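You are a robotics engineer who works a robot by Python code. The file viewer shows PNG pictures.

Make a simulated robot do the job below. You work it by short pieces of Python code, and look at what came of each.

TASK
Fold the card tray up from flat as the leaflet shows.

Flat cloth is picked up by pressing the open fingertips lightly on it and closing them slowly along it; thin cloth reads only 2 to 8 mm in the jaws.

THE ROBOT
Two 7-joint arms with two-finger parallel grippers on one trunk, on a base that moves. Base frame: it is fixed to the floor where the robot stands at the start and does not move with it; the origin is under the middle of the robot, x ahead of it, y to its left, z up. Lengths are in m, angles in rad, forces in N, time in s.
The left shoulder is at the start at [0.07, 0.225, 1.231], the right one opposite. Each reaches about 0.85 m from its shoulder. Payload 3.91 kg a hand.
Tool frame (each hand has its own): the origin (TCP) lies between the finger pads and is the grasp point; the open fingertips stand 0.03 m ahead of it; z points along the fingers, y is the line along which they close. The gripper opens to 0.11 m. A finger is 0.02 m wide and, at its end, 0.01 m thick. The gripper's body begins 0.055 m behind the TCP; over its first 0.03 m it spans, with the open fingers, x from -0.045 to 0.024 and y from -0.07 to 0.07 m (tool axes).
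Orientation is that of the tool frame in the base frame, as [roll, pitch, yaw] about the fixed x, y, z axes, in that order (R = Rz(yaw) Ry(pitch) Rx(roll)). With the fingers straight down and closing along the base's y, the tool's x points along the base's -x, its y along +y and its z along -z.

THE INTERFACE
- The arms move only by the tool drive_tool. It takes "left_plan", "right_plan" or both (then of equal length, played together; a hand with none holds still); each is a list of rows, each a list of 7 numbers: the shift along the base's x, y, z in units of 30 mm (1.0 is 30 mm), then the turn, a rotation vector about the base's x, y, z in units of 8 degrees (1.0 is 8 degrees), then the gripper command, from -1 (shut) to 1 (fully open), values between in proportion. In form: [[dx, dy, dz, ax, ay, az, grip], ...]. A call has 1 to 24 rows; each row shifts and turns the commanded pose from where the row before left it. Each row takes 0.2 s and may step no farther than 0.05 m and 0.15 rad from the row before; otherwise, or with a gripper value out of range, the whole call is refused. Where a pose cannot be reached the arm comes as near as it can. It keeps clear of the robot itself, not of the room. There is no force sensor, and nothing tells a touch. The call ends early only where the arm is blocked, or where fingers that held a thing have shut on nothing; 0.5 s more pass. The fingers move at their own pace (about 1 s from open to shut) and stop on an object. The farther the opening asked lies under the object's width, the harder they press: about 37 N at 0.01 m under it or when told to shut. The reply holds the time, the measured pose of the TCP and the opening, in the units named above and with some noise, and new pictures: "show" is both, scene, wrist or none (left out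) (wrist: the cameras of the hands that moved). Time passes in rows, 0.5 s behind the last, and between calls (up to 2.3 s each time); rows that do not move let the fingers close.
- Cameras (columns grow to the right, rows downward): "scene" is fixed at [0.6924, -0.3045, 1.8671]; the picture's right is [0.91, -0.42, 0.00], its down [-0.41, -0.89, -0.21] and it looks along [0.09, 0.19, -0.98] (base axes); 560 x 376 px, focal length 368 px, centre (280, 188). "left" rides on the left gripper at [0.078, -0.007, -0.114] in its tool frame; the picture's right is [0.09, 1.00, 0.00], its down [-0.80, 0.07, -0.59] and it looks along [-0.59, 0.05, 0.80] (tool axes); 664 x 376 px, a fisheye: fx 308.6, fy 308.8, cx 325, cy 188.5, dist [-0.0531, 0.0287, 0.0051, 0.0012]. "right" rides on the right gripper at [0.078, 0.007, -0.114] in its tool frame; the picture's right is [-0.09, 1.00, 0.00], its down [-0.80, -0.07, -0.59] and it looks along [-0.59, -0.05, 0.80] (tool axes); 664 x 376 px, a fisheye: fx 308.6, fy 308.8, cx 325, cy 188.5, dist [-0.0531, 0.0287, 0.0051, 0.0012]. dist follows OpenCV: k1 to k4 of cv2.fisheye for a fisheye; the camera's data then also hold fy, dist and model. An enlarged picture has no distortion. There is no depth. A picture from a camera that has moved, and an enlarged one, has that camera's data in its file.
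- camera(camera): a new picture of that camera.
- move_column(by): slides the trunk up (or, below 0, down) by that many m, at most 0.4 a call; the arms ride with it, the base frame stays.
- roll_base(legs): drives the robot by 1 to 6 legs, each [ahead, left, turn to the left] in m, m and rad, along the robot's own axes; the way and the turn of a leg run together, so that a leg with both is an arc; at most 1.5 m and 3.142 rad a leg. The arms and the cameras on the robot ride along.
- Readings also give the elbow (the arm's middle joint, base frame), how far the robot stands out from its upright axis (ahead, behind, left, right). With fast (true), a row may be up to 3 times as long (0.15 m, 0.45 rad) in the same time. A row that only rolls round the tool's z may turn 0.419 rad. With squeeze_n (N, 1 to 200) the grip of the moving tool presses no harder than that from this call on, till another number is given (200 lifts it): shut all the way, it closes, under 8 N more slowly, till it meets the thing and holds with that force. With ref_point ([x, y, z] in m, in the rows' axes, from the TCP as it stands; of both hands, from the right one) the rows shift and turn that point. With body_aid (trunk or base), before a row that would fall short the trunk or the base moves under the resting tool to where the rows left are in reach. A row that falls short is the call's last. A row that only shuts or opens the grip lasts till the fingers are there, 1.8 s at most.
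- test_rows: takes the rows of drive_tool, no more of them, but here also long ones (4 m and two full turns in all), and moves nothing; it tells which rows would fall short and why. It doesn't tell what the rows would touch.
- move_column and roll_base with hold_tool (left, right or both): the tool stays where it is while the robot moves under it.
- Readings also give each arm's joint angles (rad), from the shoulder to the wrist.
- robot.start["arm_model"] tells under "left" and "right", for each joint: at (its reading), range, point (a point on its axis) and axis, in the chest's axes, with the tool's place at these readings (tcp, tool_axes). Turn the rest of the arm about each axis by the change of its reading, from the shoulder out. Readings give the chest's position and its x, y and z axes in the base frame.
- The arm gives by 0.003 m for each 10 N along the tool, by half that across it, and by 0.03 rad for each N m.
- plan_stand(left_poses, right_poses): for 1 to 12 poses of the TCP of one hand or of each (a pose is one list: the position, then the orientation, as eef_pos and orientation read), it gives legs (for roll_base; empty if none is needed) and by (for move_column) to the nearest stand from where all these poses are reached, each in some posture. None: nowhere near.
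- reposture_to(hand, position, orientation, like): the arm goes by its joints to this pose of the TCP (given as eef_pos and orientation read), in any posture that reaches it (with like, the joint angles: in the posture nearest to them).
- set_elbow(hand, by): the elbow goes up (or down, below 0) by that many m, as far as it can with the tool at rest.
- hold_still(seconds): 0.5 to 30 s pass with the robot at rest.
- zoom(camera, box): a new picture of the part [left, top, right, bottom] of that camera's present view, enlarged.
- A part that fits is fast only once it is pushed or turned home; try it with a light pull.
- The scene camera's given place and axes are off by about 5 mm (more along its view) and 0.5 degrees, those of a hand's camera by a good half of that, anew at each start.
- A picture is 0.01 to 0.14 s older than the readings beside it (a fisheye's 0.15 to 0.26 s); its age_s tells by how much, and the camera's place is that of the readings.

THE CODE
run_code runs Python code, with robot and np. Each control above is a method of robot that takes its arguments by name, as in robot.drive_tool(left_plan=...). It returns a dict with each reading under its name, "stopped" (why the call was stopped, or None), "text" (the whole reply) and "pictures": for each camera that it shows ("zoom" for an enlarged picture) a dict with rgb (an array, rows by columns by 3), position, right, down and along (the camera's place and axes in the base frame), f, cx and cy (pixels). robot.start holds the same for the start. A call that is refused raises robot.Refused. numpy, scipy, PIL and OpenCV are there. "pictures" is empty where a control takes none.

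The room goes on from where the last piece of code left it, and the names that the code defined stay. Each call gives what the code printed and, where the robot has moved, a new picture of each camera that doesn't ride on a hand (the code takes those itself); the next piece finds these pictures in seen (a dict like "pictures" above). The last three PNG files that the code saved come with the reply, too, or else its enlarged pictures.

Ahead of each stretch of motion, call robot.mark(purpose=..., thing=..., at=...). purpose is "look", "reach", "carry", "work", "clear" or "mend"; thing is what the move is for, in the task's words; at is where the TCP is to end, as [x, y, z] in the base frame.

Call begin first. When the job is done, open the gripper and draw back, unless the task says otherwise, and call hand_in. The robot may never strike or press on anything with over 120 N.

Request:
begin()

```text
The code runs in /workdir/runs/start0.
time_s: 0.0
left_eef_pos: [0.4877, 0.0837, 1.1189]
left_orientation: [3.14, -0.004, 3.141]
left_grip_width: 0.11
left_joint angles: [2.18, 0.382, -1.901, 1.625, -1.461, 0.553, 2.749]
left_elbow: [0.3076, 0.3167, 1.3891]
right_eef_pos: [0.3976, -0.3238, 1.1123]
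right_orientation: [3.14, -0.001, -3.141]
right_grip_width: 0.11
right_joint angles: [-0.187, 2.3, 0.344, 2.103, -1.223, 0.644, 2.421]
right_elbow: [0.1265, -0.442, 1.4299]
trunk travel left (down, up): [-0.726, 0.214]
robot x, y, heading: [-0.002, -0.0016, 0.001]
stands out: [0.538, 0.265, 0.39, 0.527]
chest position: [0.0052, -0.0015, 1.2324]
chest axes: [[1.0, 0.0, -0.0037], [0.0, 1.0, 0.001], [0.0037, -0.001, 1.0]]
at 0 s; pictures: scene
```

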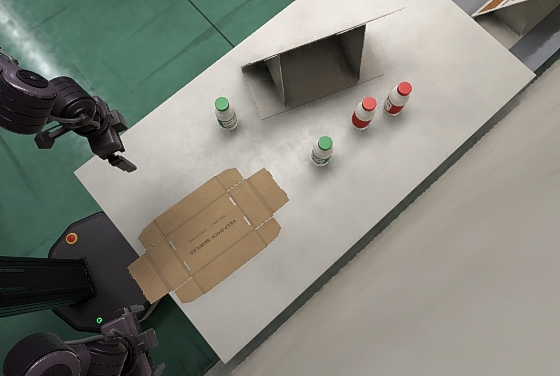

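```python
from PIL import Image
print({k:v for k,v in robot.start.items() if k not in('pictures','text')})
print(robot.start['pictures']['scene'].keys())
def save(p,name,s=1):
    im=Image.fromarray(np.asarray(p['rgb']).astype('uint8'))
    if s!=1: im=im.resize((int(im.width*s),int(im.height*s)),Image.LANCZOS)
    im.save(name)
r=robot.camera(camera='left');pl=r['pictures']['left'];save(pl,'l.png',1.5)
r=robot.camera(camera='right');pr=r['pictures']['right'];save(pr,'r.png',1.5)
r=robot.zoom(camera='scene',box=[110,150,310,320]);pz=r['pictures']['zoom'];save(pz,'z.png')
print({k:v for k,v in pz.items() if k!='rgb'},pz['rgb'].shape)
print({k:v for k,v in pl.items() if k!='rgb'})
```

```text
{'stopped': None, 'time_s': 0.0, 'left_eef_pos': [0.4877, 0.0837, 1.1189], 'left_orientation': [3.14, -0.004, 3.141], 'left_grip_width': 0.11, 'left_joint angles': [2.18, 0.382, -1.901, 1.625, -1.461, 0.553, 2.749], 'left_elbow': [0.3076, 0.3167, 1.3891], 'right_eef_pos': [0.3976, -0.3238, 1.1123], 'right_orientation': [3.14, -0.001, -3.141], 'right_grip_width': 0.11, 'right_joint angles': [-0.187, 2.3, 0.344, 2.103, -1.223, 0.644, 2.421], 'right_elbow': [0.1265, -0.442, 1.4299], 'trunk travel left (down, up)': [-0.726, 0.214], 'robot x, y, heading': [-0.002, -0.0016, 0.001], 'stands out': [0.538, 0.265, 0.39, 0.527], 'chest position': [0.0052, -0.0015, 1.2324], 'chest axes': [[1.0, 0.0, -0.0037], [0.0, 1.0, 0.001], [0.0037, -0.001, 1.0]], 'arm_model': {'left': {'at': [2.18079, 0.3824, -1.90066, 1.62508, -1.46119, 0.55292, 2.74977], 'range': [[-1.15192, 2.96706], [-0.40143, 2.56563], [-2.56563, 2.56563], [0.03491, 2.51327], [-1.46608, 1.46608], [-2.00713, 2.00713], [-3.00197, 3.00197]], 'point': [[0.0654, 0.1563, 0.0003], [0.0654, 0.2263, 0.0002], [0.1337, 0.2599, 0.0483], [0.3025, 0.3209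, 0.1592], [0.4416, 0.0718, 0.1442], [0.4784, 0.0868, 0.0806], [0.4788, 0.0867, 0.0256]], 'axis': [[0.0, -1.0, 0.001], [-0.5759, 0.0008, 0.8175], [-0.7585, -0.3738, -0.5339], [0.446, 0.2997, -0.8434], [-0.7832, -0.3255, -0.5298], [-0.3819, 0.9242, -0.0033], [-0.0064, 0.0009, 1.0]], 'slides': [False, False, False, False, False, False, False], 'tcp': [0.4796, 0.0866, -0.1094], 'tool_axes': [[-1.0, 0.0, -0.0064], [0.0, 1.0, -0.001], [0.0064, -0.0009, -1.0]]}, 'right': {'at': [-0.18762, 2.30122, 0.34453, 2.10295, -1.22278, 0.64368, 2.42077], 'range': [[-1.15192, 2.96706], [-0.40143, 2.56563], [-2.56563, 2.56563], [0.03491, 2.51327], [-1.46608, 1.46608], [-2.00713, 2.00713], [-3.00197, 3.00197]], 'point': [[0.0654, -0.1537, 0.0006], [0.0654, -0.2237, 0.0007], [0.0764, -0.2907, 0.0598], [0.1214, -0.4425, 0.1992], [0.3543, -0.2901, 0.1347], [0.3885, -0.3198, 0.075], [0.3889, -0.3198, 0.02]], 'axis': [[0.0, -1.0, 0.001], [-0.9832, 0.0002, 0.1828], [0.122, -0.7443, 0.6567], [-0.2039, 0.6287, 0.7504], [0.5979, -0.527, 0.604], [0.6592, 0.752, 0.0036], [0.006, -0.0005, -1.0]], 'slides': [False, False, False, False, False, False, False], 'tcp': [0.3897, -0.3199, -0.115], 'tool_axes': [[-1.0, -0.0011, -0.006], [-0.0011, 1.0, -0.0005], [0.006, -0.0005, -1.0]]}}}
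dict_keys(['position', 'right', 'down', 'along', 'f', 'cx', 'cy', 'age_s', 'rgb'])
{'position': array([ 0.6924, -0.3045,  1.8671]), 'right': array([ 0.9071, -0.4209,  0.    ]), 'down': array([-0.4115, -0.8867, -0.2109]), 'along': array([ 0.0888,  0.1913, -0.9775]), 'f': 813.4, 'cx': 434.8, 'cy': 84.0, 'age_s': 0.08} (376, 560, 3)
{'position': array([0.4093, 0.0768, 1.23  ]), 'right': array([-8.840e-02,  9.961e-01,  3.000e-04]), 'down': array([0.8015, 0.071 , 0.5938]), 'along': array([ 0.5914,  0.0528, -0.8046]), 'f': 308.6, 'cx': 325.0, 'cy': 188.5, 'fy': 308.8, 'dist': array([-0.0531,  0.0287,  0.0051,  0.0012]), 'model': 'fisheye', 'age_s': 0.23}
at 0 s; pictures: l.png, r.png, z.png
```

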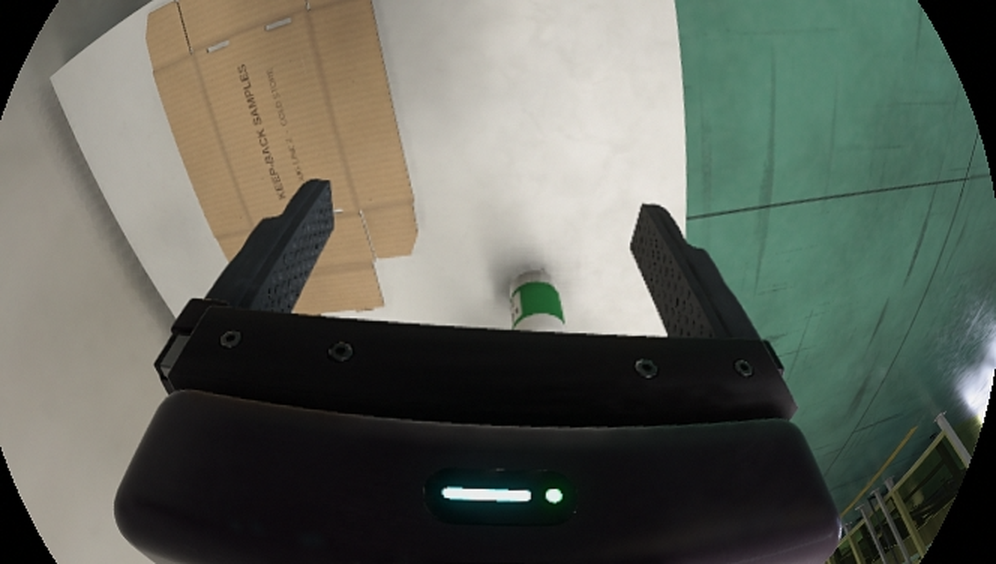

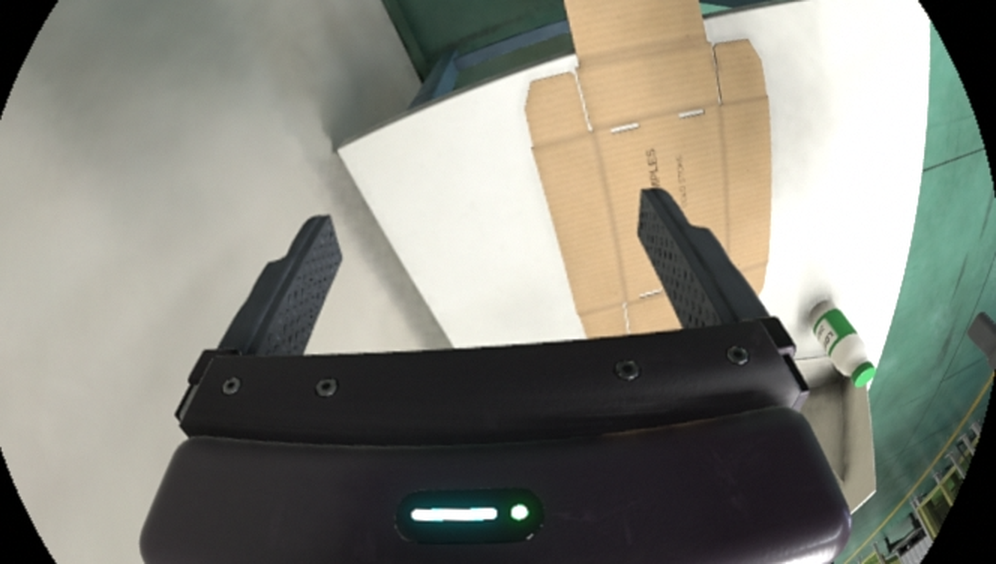

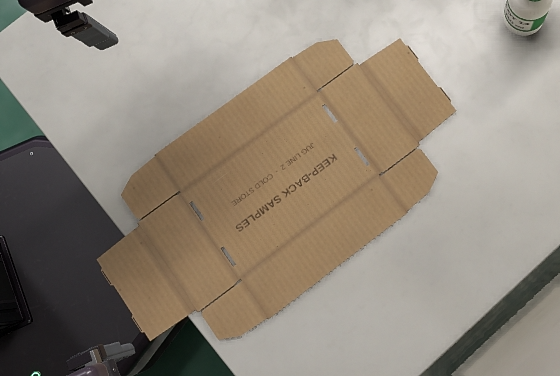

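```python
r=robot.zoom(camera='scene',box=[220,0,420,134]);save(r['pictures']['zoom'],'z1.png',2)
r=robot.zoom(camera='scene',box=[440,0,560,80]);save(r['pictures']['zoom'],'z2.png',1.5)
save(robot.start['pictures']['scene'],'s.png',2)
print({k:v for k,v in robot.start['pictures']['scene'].items() if k!='rgb'})
```

```text
{'position': array([ 0.6924, -0.3045,  1.8671]), 'right': array([ 0.9071, -0.4209,  0.    ]), 'down': array([-0.4115, -0.8867, -0.2109]), 'along': array([ 0.0888,  0.1913, -0.9775]), 'f': 367.7, 'cx': 280.0, 'cy': 188.0, 'age_s': 0.08}
at 0 s; pictures: z1.png, z2.png, s.png
```

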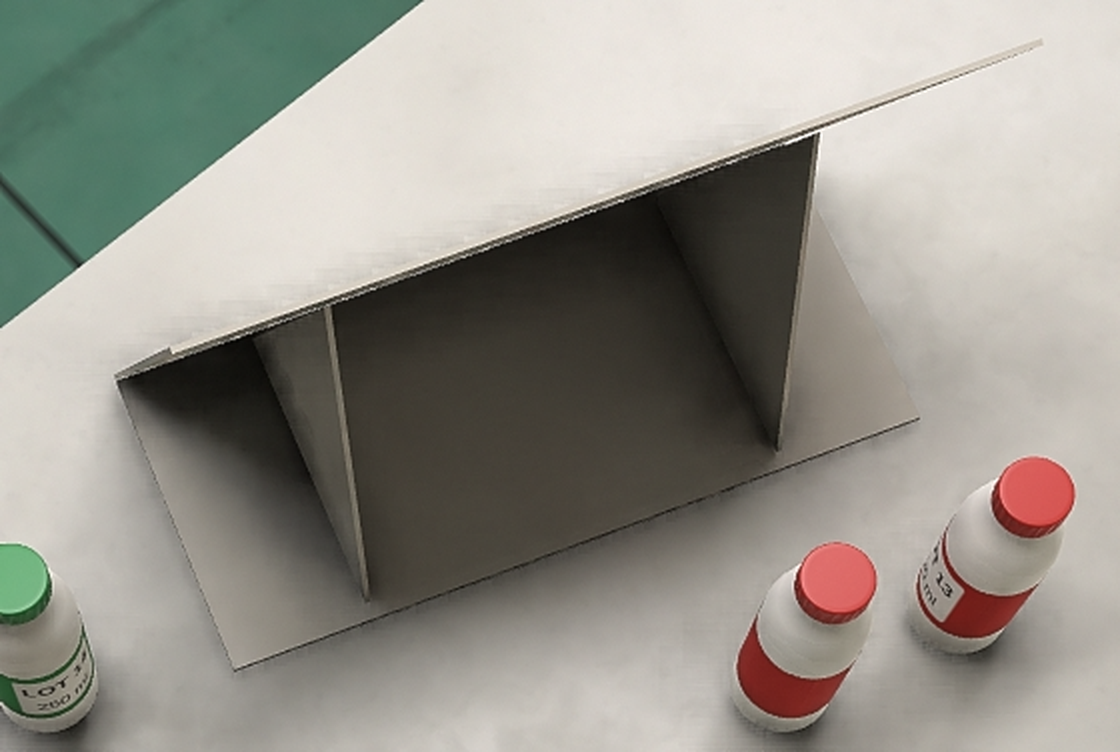

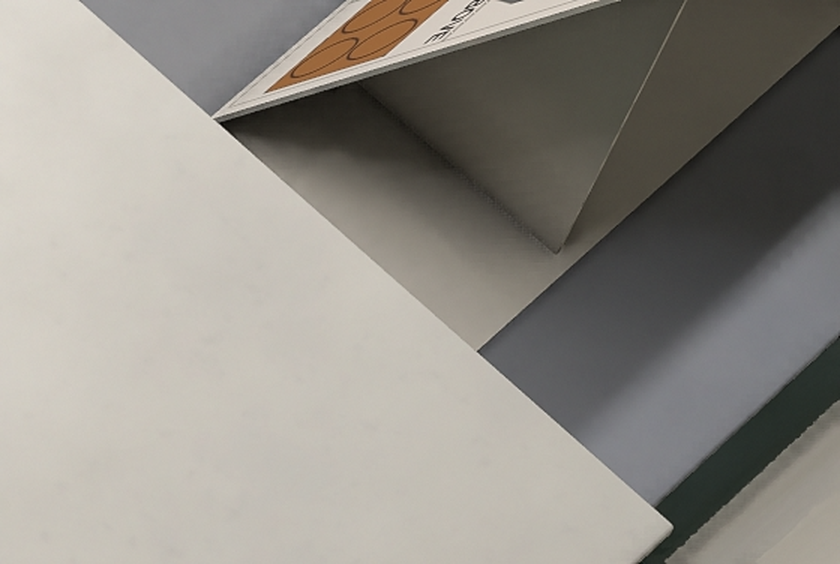

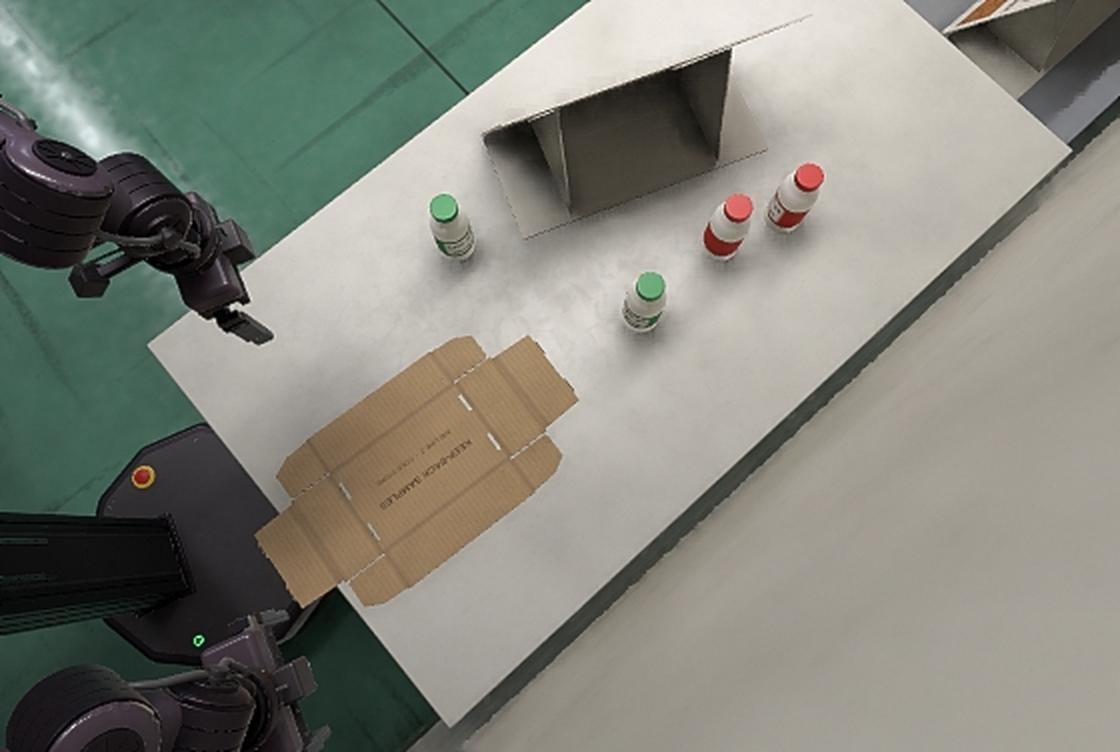

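```python
import cv2
def ray(p,u,v):
    if p.get('model')=='fisheye':
        K=np.array([[p['f'],0,p['cx']],[0,p['fy'],p['cy']],[0,0,1.]])
        x,y=cv2.fisheye.undistortPoints(np.array([[[u,v]]],float),K,np.array(p['dist'],float))[0,0]
    else:
        x=(u-p['cx'])/p['f'];y=(v-p['cy'])/p.get('fy',p['f'])
    d=x*np.array(p['right'])+y*np.array(p['down'])+np.array(p['along'])
    return np.array(p['position'],float),d/np.linalg.norm(d)
def onz(p,u,v,z):
    o,d=ray(p,u,v);return o+d*(z-o[2])/d[2]
def proj(p,P):
    P=np.atleast_2d(P)-np.array(p['position'])
    X=P@np.array(p['right']);Y=P@np.array(p['down']);Z=P@np.array(p['along'])
    if p.get('model')=='fisheye':
        r=np.hypot(X,Y);th=np.arctan2(r,Z);k=p['dist']
        td=th*(1+k[0]*th**2+k[1]*th**4+k[2]*th**6+k[3]*th**8)
        s=td/np.maximum(r,1e-9)
        return np.stack([p['cx']+p['f']*X*s,p['cy']+p['fy']*Y*s],-1)
    return np.stack([p['cx']+p['f']*X/Z,p['cy']+p.get('fy',p['f'])*Y/Z],-1)
def tri(obs):
    A=np.zeros((3,3));b=np.zeros(3);rs=[]
    for p,u,v in obs:
        o,d=ray(p,u,v);M=np.eye(3)-np.outer(d,d);A+=M;b+=M@o;rs.append((o,M))
    X=np.linalg.solve(A,b)
    return X,[round(float(np.linalg.norm(M@(X-o))),4) for o,M in rs]
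def ortho(p,z,x0,x1,y0,y1,res=0.0005):
    # image: right = +x, up = +y
    xs=np.arange(x0,x1,res);ys=np.arange(y1,y0,-res)
    X,Y=np.meshgrid(xs,ys)
    uv=proj(p,np.stack([X.ravel(),Y.ravel(),np.full(X.size,z)],-1)).astype('float32')
    return cv2.remap(np.asarray(p['rgb']).astype('uint8'),uv[:,0].reshape(X.shape),uv[:,1].reshape(X.shape),cv2.INTER_CUBIC)
ps=robot.start['pictures']['scene']
np.set_printoptions(precision=4,suppress=True)
print(tri([(ps,447/2,726/2),(pl,51/1.5,77/1.5),(pr,338/1.5,150/1.5)]))
print(tri([(pz,228,256),(pl,218/1.5,46/1.5),(pr,625/1.5,128/1.5)]))
print(tri([(pz,196,210),(pl,278/1.5,24/1.5),(pr,692/1.5,114/1.5)]))
print(tri([(pz,362,156),(pr,651/1.5,294/1.5)]))
Z={}
for n,b in dict(a=[120,230,220,297],b=[150,250,240,310],c=[200,160,300,227],d=[210,195,300,255],e=[125,190,225,257]).items():
    Z[n]=robot.zoom(camera='scene',box=b)['pictures']['zoom']
save(Z['a'],'z1.png',2);save(Z['c'],'z2.png',2);save(Z['b'],'z3.png',2)
```

```text
(array([ 0.4514, -0.4705,  0.8039]), [0.003, 0.0026, 0.0041])
(array([ 0.4544, -0.1905,  0.8032]), [0.0014, 0.0011, 0.0019])
(array([ 0.4387, -0.1192,  0.8039]), [0.0015, 0.0012, 0.0019])
(array([ 0.662 , -0.1451,  0.8056]), [0.001, 0.001])
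at 0 s; pictures: z1.png, z2.png, z3.png
```

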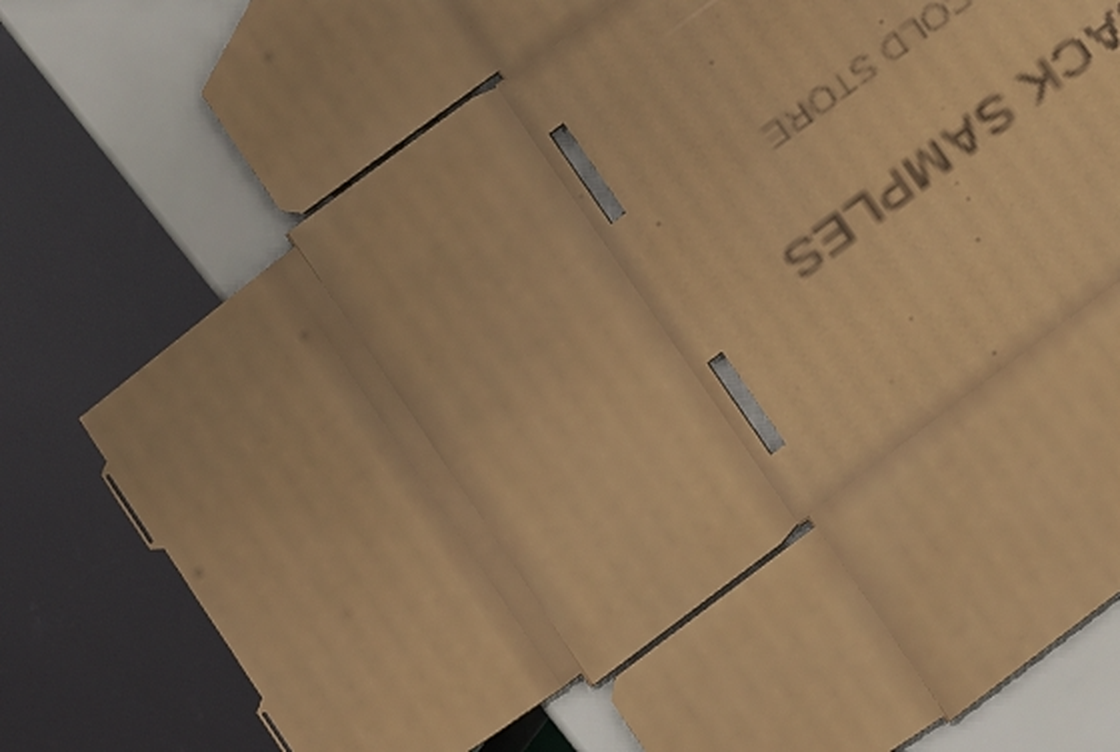

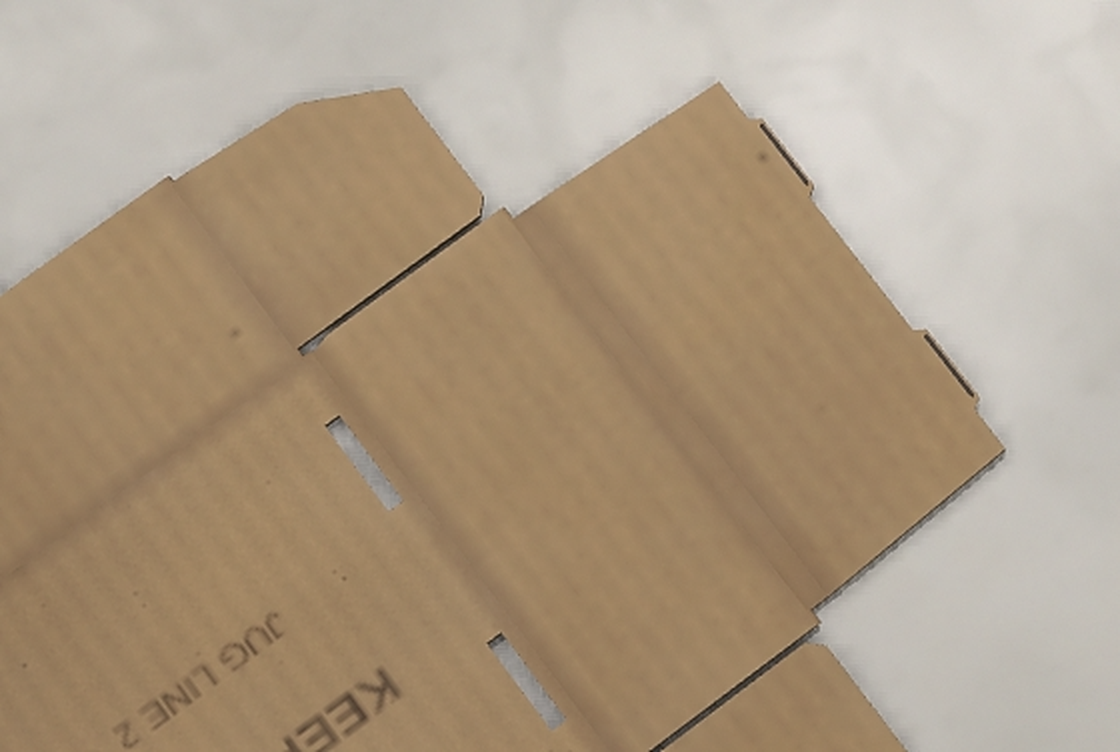

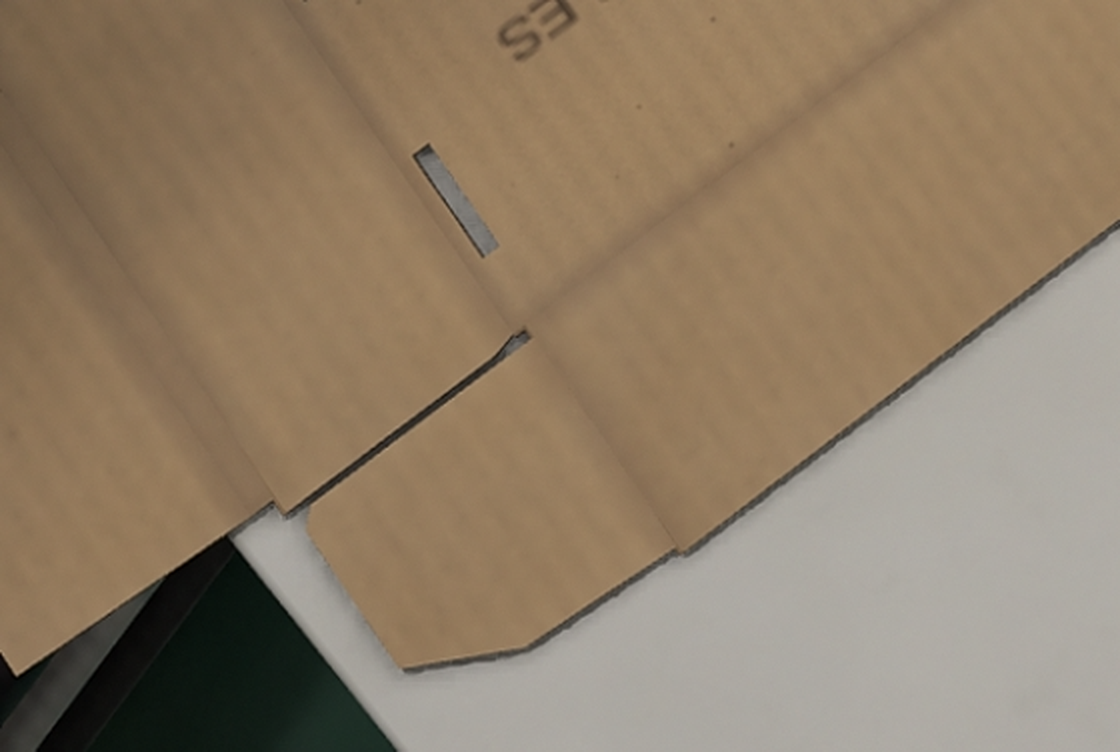

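```python
def grid(im,x0,x1,y0,y1,res,step=0.05):
    im=im.copy()
    for x in np.arange(np.ceil(x0/step)*step,x1,step):
        c=int(round((x-x0)/res));ov=im.copy();cv2.line(ov,(c,0),(c,im.shape[0]),(0,0,255),1);im=cv2.addWeighted(ov,.3,im,.7,0);cv2.putText(im,'%.2f'%x,(c+2,12),0,0.35,(255,255,0),1)
    for y in np.arange(np.ceil(y0/step)*step,y1,step):
        c=int(round((y1-y)/res));ov=im.copy();cv2.line(ov,(0,c),(im.shape[1],c),(0,0,255),1);im=cv2.addWeighted(ov,.3,im,.7,0);cv2.putText(im,'%.2f'%y,(2,c-2),0,0.35,(255,255,0),1)
    return im
a=(0.0,1.7,-0.7,0.6)
Image.fromarray(grid(ortho(ps,0.803,*a,res=0.0015),*a,0.0015,0.1)).save('o1.png')
a=(0.25,0.87,-0.36,0.1)
Image.fromarray(grid(ortho(pz,0.805,*a,res=0.0005),*a,0.0005,0.05)).save('o2.png')
Image.fromarray(grid(ortho(pr,0.805,*a,res=0.0005),*a,0.0005,0.05)).save('o3.png')
```

```text
at 0 s; pictures: o1.png, o2.png, o3.png
```

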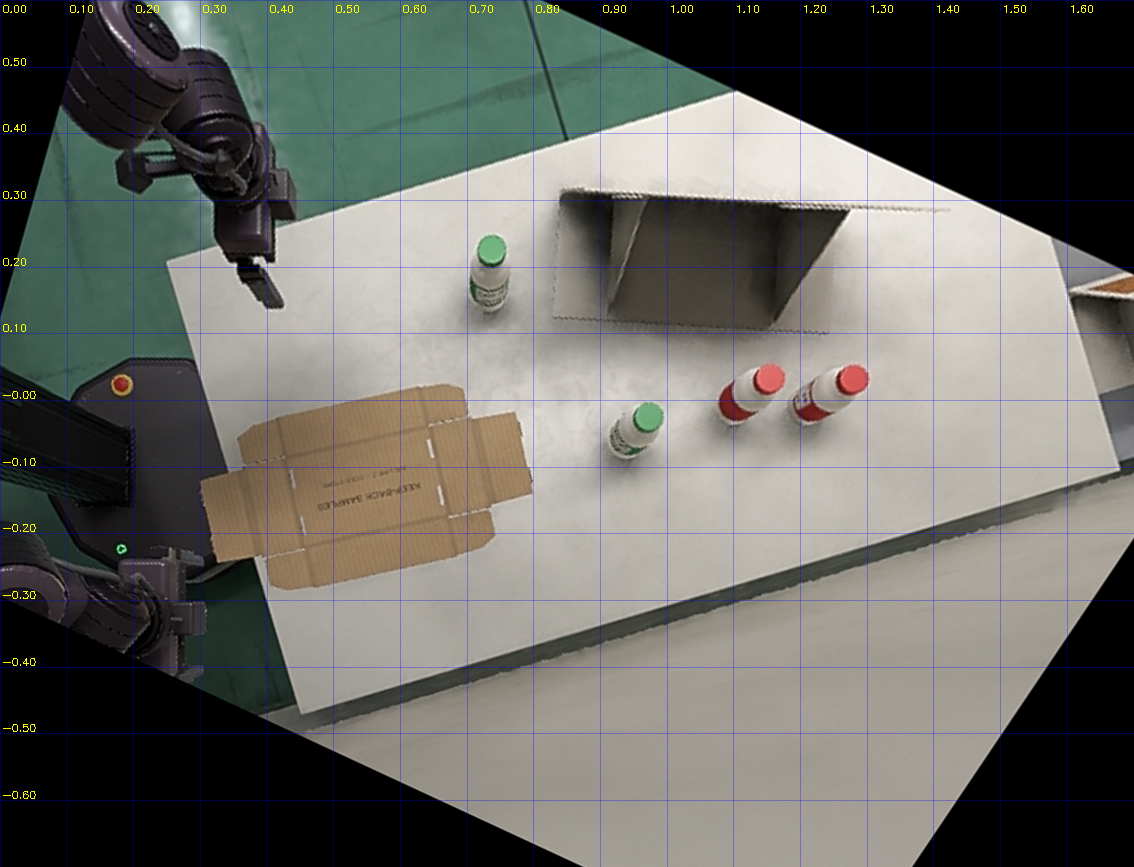

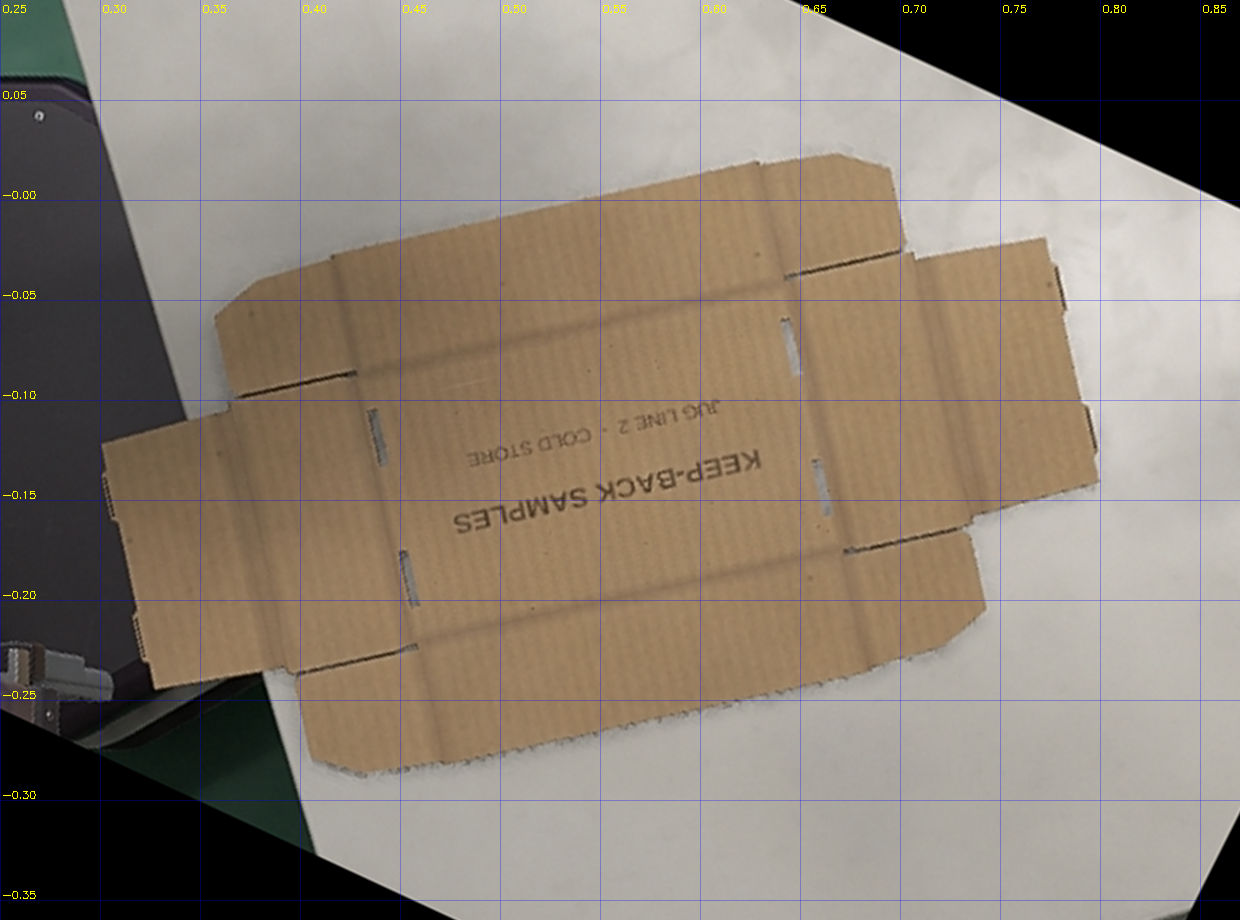

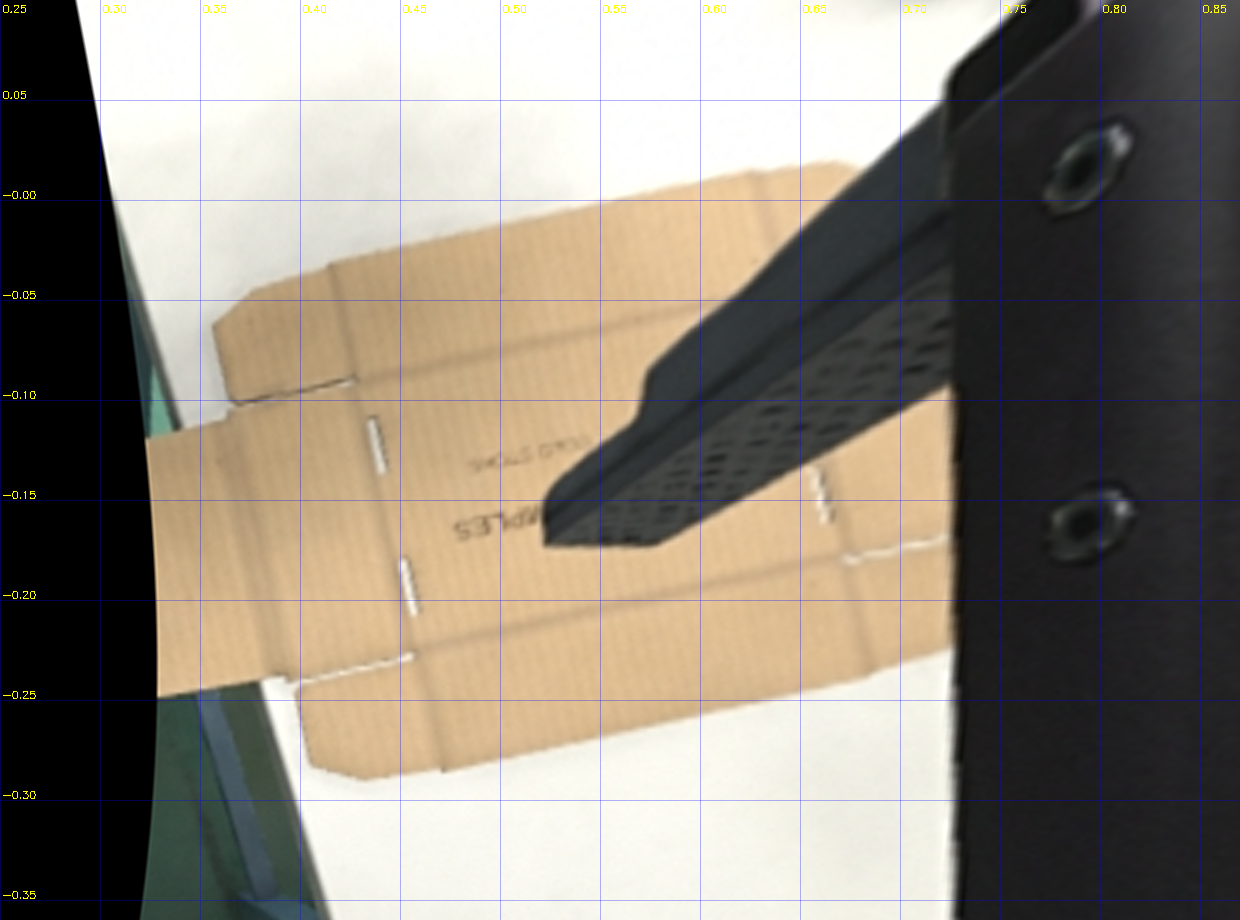

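```python
from scipy.spatial.transform import Rotation as Rot, Slerp
import inspect
S=dict(robot.start)
def Rof(r,h): return Rot.from_euler('xyz',r[h+'_orientation'])
CMD={h:[np.array(S[h+'_eef_pos']),Rof(S,h),1.0] for h in('left','right')}
RD=Rot.from_matrix(np.diag([-1,1,-1.]))
def rz(d): return Rot.from_euler('z',d,degrees=True)
def ry(d): return Rot.from_euler('y',d,degrees=True)
def rx(d): return Rot.from_euler('x',d,degrees=True)
def G(w): return float(np.clip(w/0.055-1,-1,1))
def seg(a,b,n):
    out=[];dr=(b[1]*a[1].inv()).as_rotvec()
    for i in range(1,n+1):
        t=i/n;out.append([a[0]+(b[0]-a[0])*t,Rot.from_rotvec(dr*t)*a[1],b[2]])
    return out
def nseg(a,b,v=0.045,w=0.14):
    return max(1,int(np.ceil(max(np.linalg.norm(b[0]-a[0])/v,(b[1]*a[1].inv()).magnitude()/w))))
def path(h,wps,start=None):
    cur=start or CMD[h];out=[]
    for w in wps:
        b=[np.array(w[0],float) if w[0] is not None else cur[0],w[1] if w[1] is not None else cur[1],w[2] if w[2] is not None else cur[2]]
        out+=seg(cur,b,nseg(cur,b,w[3] if len(w)>3 else 0.045));cur=b
    return out
def rows(cur,ps):
    out=[]
    for p in ps:
        out.append([float(x) for x in list((p[0]-cur[0])/0.03)+list(np.degrees((p[1]*cur[1].inv()).as_rotvec())/8)+[p[2]]]);cur=p
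    return out
def rep(r):
    print('t',r['time_s'],'stopped',r['stopped'])
    for h in('left','right'):
        print(h,r[h+'_eef_pos'],'err mm',np.round((np.array(r[h+'_eef_pos'])-CMD[h][0])*1000,1),'rot deg',np.round(np.degrees((Rof(r,h)*CMD[h][1].inv()).as_rotvec()),1),'w',r[h+'_grip_width'],'q',r[h+'_joint angles'],'el',r[h+'_elbow'])
def play(L=None,R=None,**kw):
    global S
    P={h:list(p) for h,p in(('left',L),('right',R)) if p}
    n=max(len(p) for p in P.values())
    for h in P: P[h]+= [P[h][-1]]*(n-len(P[h]))
    k=int(np.ceil(n/24));m=int(np.ceil(n/k))
    for i in range(0,n,m):
        a={h+'_plan':rows(CMD[h],P[h][i:i+m]) for h in P}
        r=robot.drive_tool(**a,**kw);S=r
        for h in P: CMD[h]=list(P[h][i:i+m][-1])
        if r['stopped']:
            print(r['text']);rep(r)
            for h in P: CMD[h]=[np.array(r[h+'_eef_pos']),Rof(r,h),CMD[h][2]]
            return r
    rep(r);return r
def test(L=None,R=None):
    P={h:list(p) for h,p in(('left',L),('right',R)) if p}
    n=max(len(p) for p in P.values())
    for h in P: P[h]+= [P[h][-1]]*(n-len(P[h]))
    idx=np.unique(np.round(np.linspace(0,n-1,min(n,24))).astype(int))
    r=robot.test_rows(**{h+'_plan':rows(CMD[h],[P[h][i] for i in idx]) for h in P});print(r['text']);return r
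Rl=rz(-33)*ry(-42)*RD
cam=np.array([0.53,0.55,1.2])
Pl=cam-Rl.apply([0.078,-0.007,-0.114]);print(Pl)
pp=dict(pl,position=cam,right=Rl.apply([0.09,1,0]),down=Rl.apply([-.8,.07,-.59]),along=Rl.apply([-.59,.05,.8]))
print(proj(pp,[[.84,.31,.8],[1.25,.29,.8],[.835,.16,1.06],[1.24,.14,1.06]]))
t=test(L=path('left',[(Pl,Rl,1)]))
print(t.keys())
```

```text
[0.6464 0.4828 1.1675]
[[304.9891   6.3268]
 [378.9486 105.3569]
 [212.4586 155.3741]
 [323.6985 199.7663]]
every row is in reach
dict_keys(['stopped', 'text', 'every row is in reach', 'pictures'])
at 0 s; pictures: scene
```

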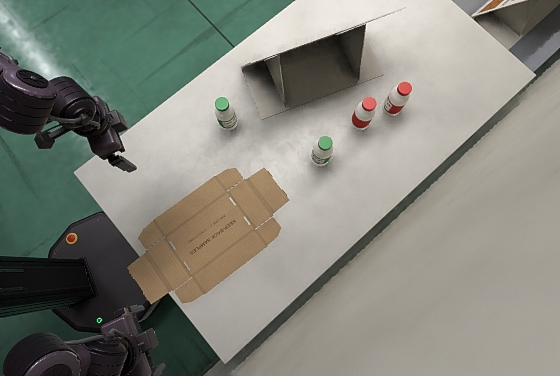

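```python
Rl=rz(-41)*ry(-38)*RD
cam=np.array([0.54,0.58,1.23])
Pl=cam-Rl.apply([0.078,-0.007,-0.114]);print(Pl)
p=path('left',[(Pl,Rl,1)])
t=test(L=p)
if 'every row' in t['text']:
    robot.mark(purpose='look',thing='leaflet',at=Pl.tolist())
    play(L=p)
    q=robot.camera(camera='left')['pictures']['left'];save(q,'l.png',1.5)
    z=robot.zoom(camera='left',box=[200,0,460,200])['pictures']['zoom'];save(z,'z.png',2)
```

```text
[0.644  0.4989 1.1882]
every row is in reach
t 3.3 stopped None
left [0.6451, 0.4985, 1.1845] err mm [ 1.1 -0.4 -3.7] rot deg [-0.1  0.1  0.2] w 0.11 q [2.152, 0.782, -2.361, 0.59, -1.157, 1.045, 0.887] el [0.2632, 0.4269, 1.3406]
right [0.398, -0.3196, 1.1129] err mm [0.4 4.2 0.6] rot deg [-0.1 -0.   0. ] w 0.11 q [-0.187, 2.3, 0.344, 2.103, -1.223, 0.646, 2.419] el [0.1265, -0.442, 1.4299]
at 3 s; pictures: scene, l.png, z.png
```

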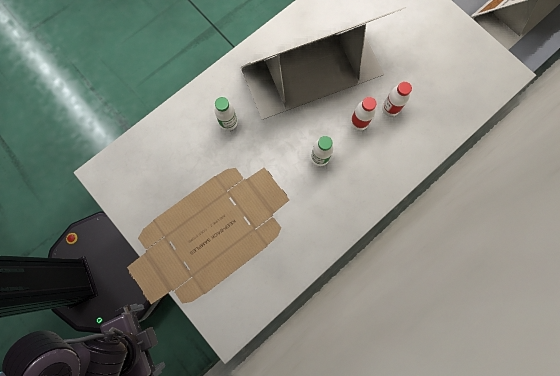

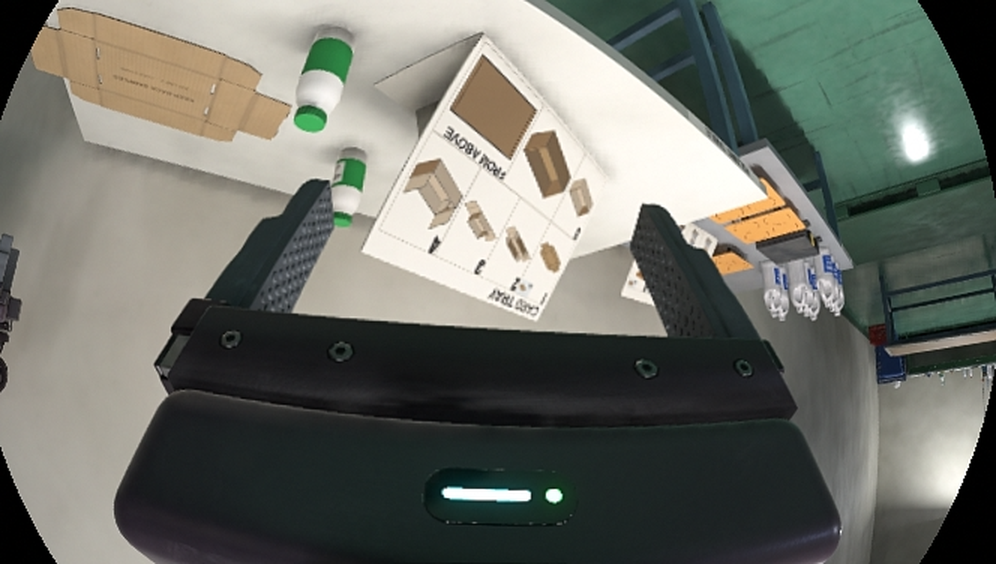

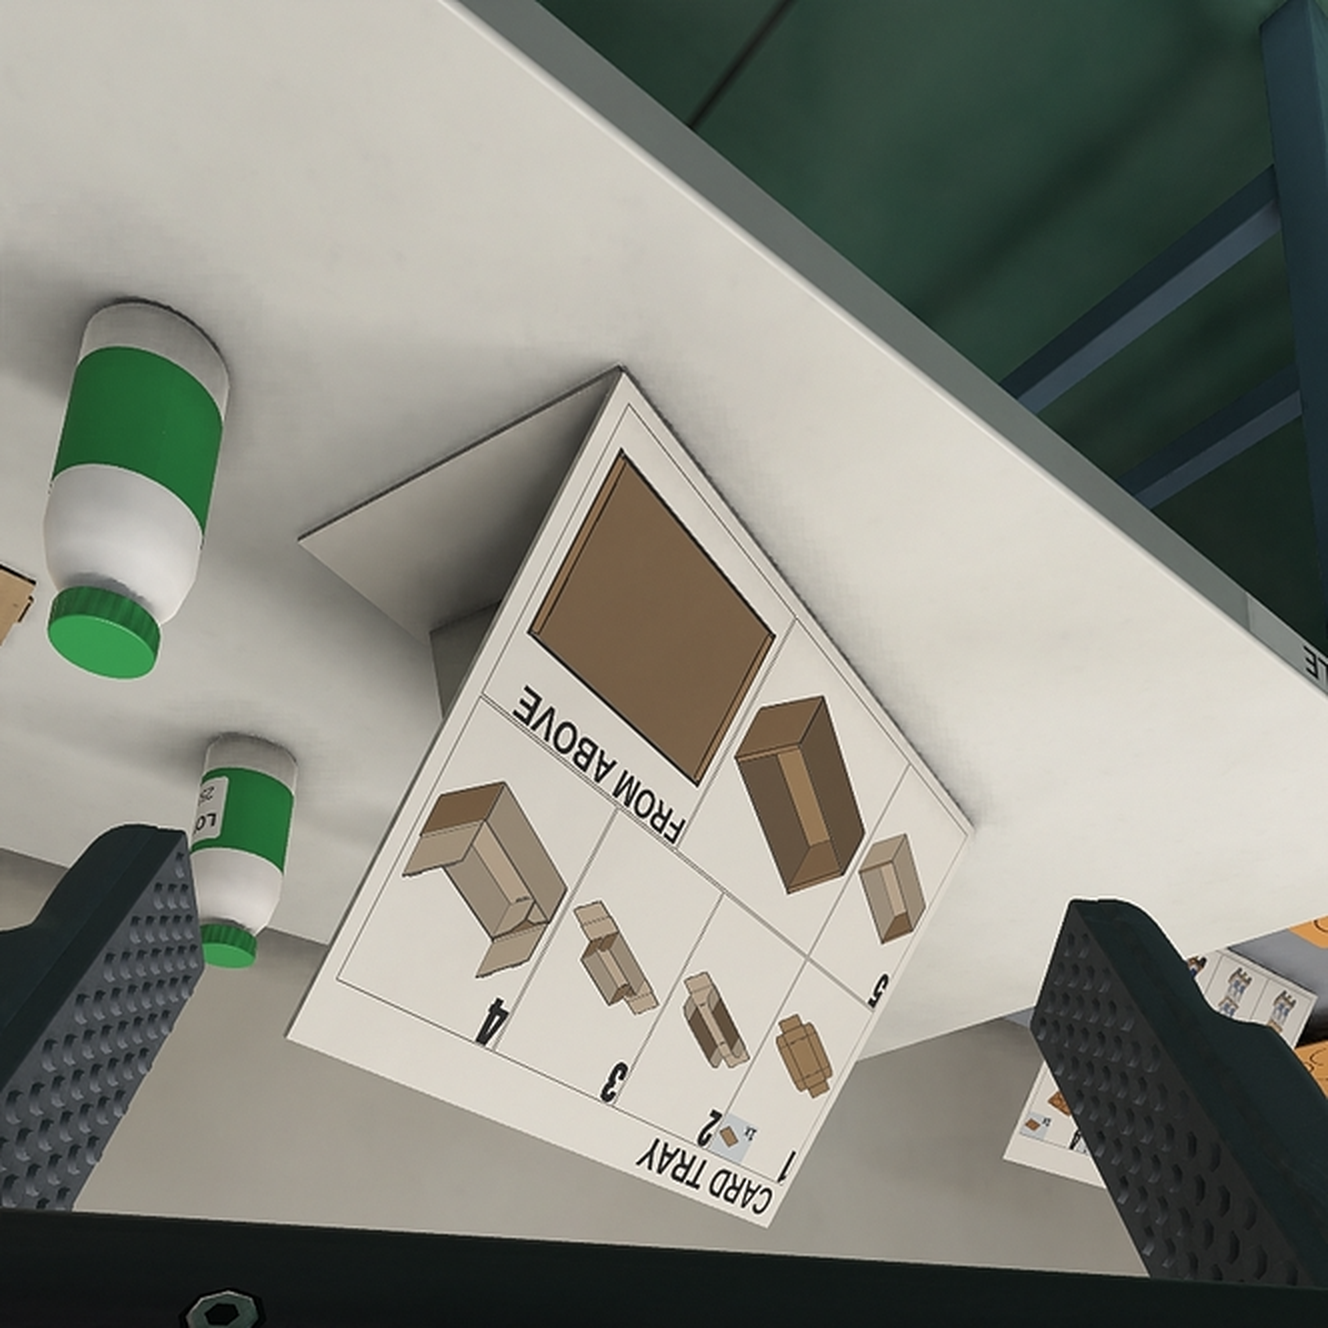

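```python
src=np.float32([[768,1227],[288,1038],[625,372],[975,830]])/2
H=cv2.getPerspectiveTransform(src,np.float32([[0,0],[1400,0],[1400,1000],[0,1000]]))
Image.fromarray(cv2.warpPerspective(np.asarray(z['rgb']).astype('uint8'),H,(1400,1000),flags=cv2.INTER_CUBIC)).save('leaf.png')
z2=robot.zoom(camera='left',box=[20,0,200,110])['pictures']['zoom'];save(z2,'z2.png',2)
z3=robot.zoom(camera='left',box=[290,110,400,200])['pictures']['zoom'];Image.fromarray(np.asarray(z3['rgb']).astype('uint8')).resize((1200,1200),Image.LANCZOS).rotate(180).save('z3.png')
print(S['text'])
```

```text
time_s: 3.3
left_eef_pos: [0.6451, 0.4985, 1.1845]
left_orientation: [-3.138, 0.663, 2.432]
left_grip_width: 0.11
left_joint angles: [2.152, 0.782, -2.361, 0.59, -1.157, 1.045, 0.887]
left_elbow: [0.2632, 0.4269, 1.3406]
right_eef_pos: [0.398, -0.3196, 1.1129]
right_orientation: [3.141, -0.001, -3.141]
right_grip_width: 0.11
right_joint angles: [-0.187, 2.3, 0.344, 2.103, -1.223, 0.646, 2.419]
right_elbow: [0.1265, -0.442, 1.4299]
left joints allow a turn about the tool's z of: [4.189, -2.269]
trunk travel left (down, up): [-0.726, 0.214]
robot x, y, heading: [-0.002, -0.0016, 0.001]
stands out: [0.707, 0.265, 0.626, 0.524]
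chest position: [0.0039, 0.0013, 1.2304]
chest axes: [[1.0, 0.0, -0.0037], [0.0, 1.0, -0.0006], [0.0037, 0.0006, 1.0]]
at 3 s; pictures: leaf.png, z2.png, z3.png
```

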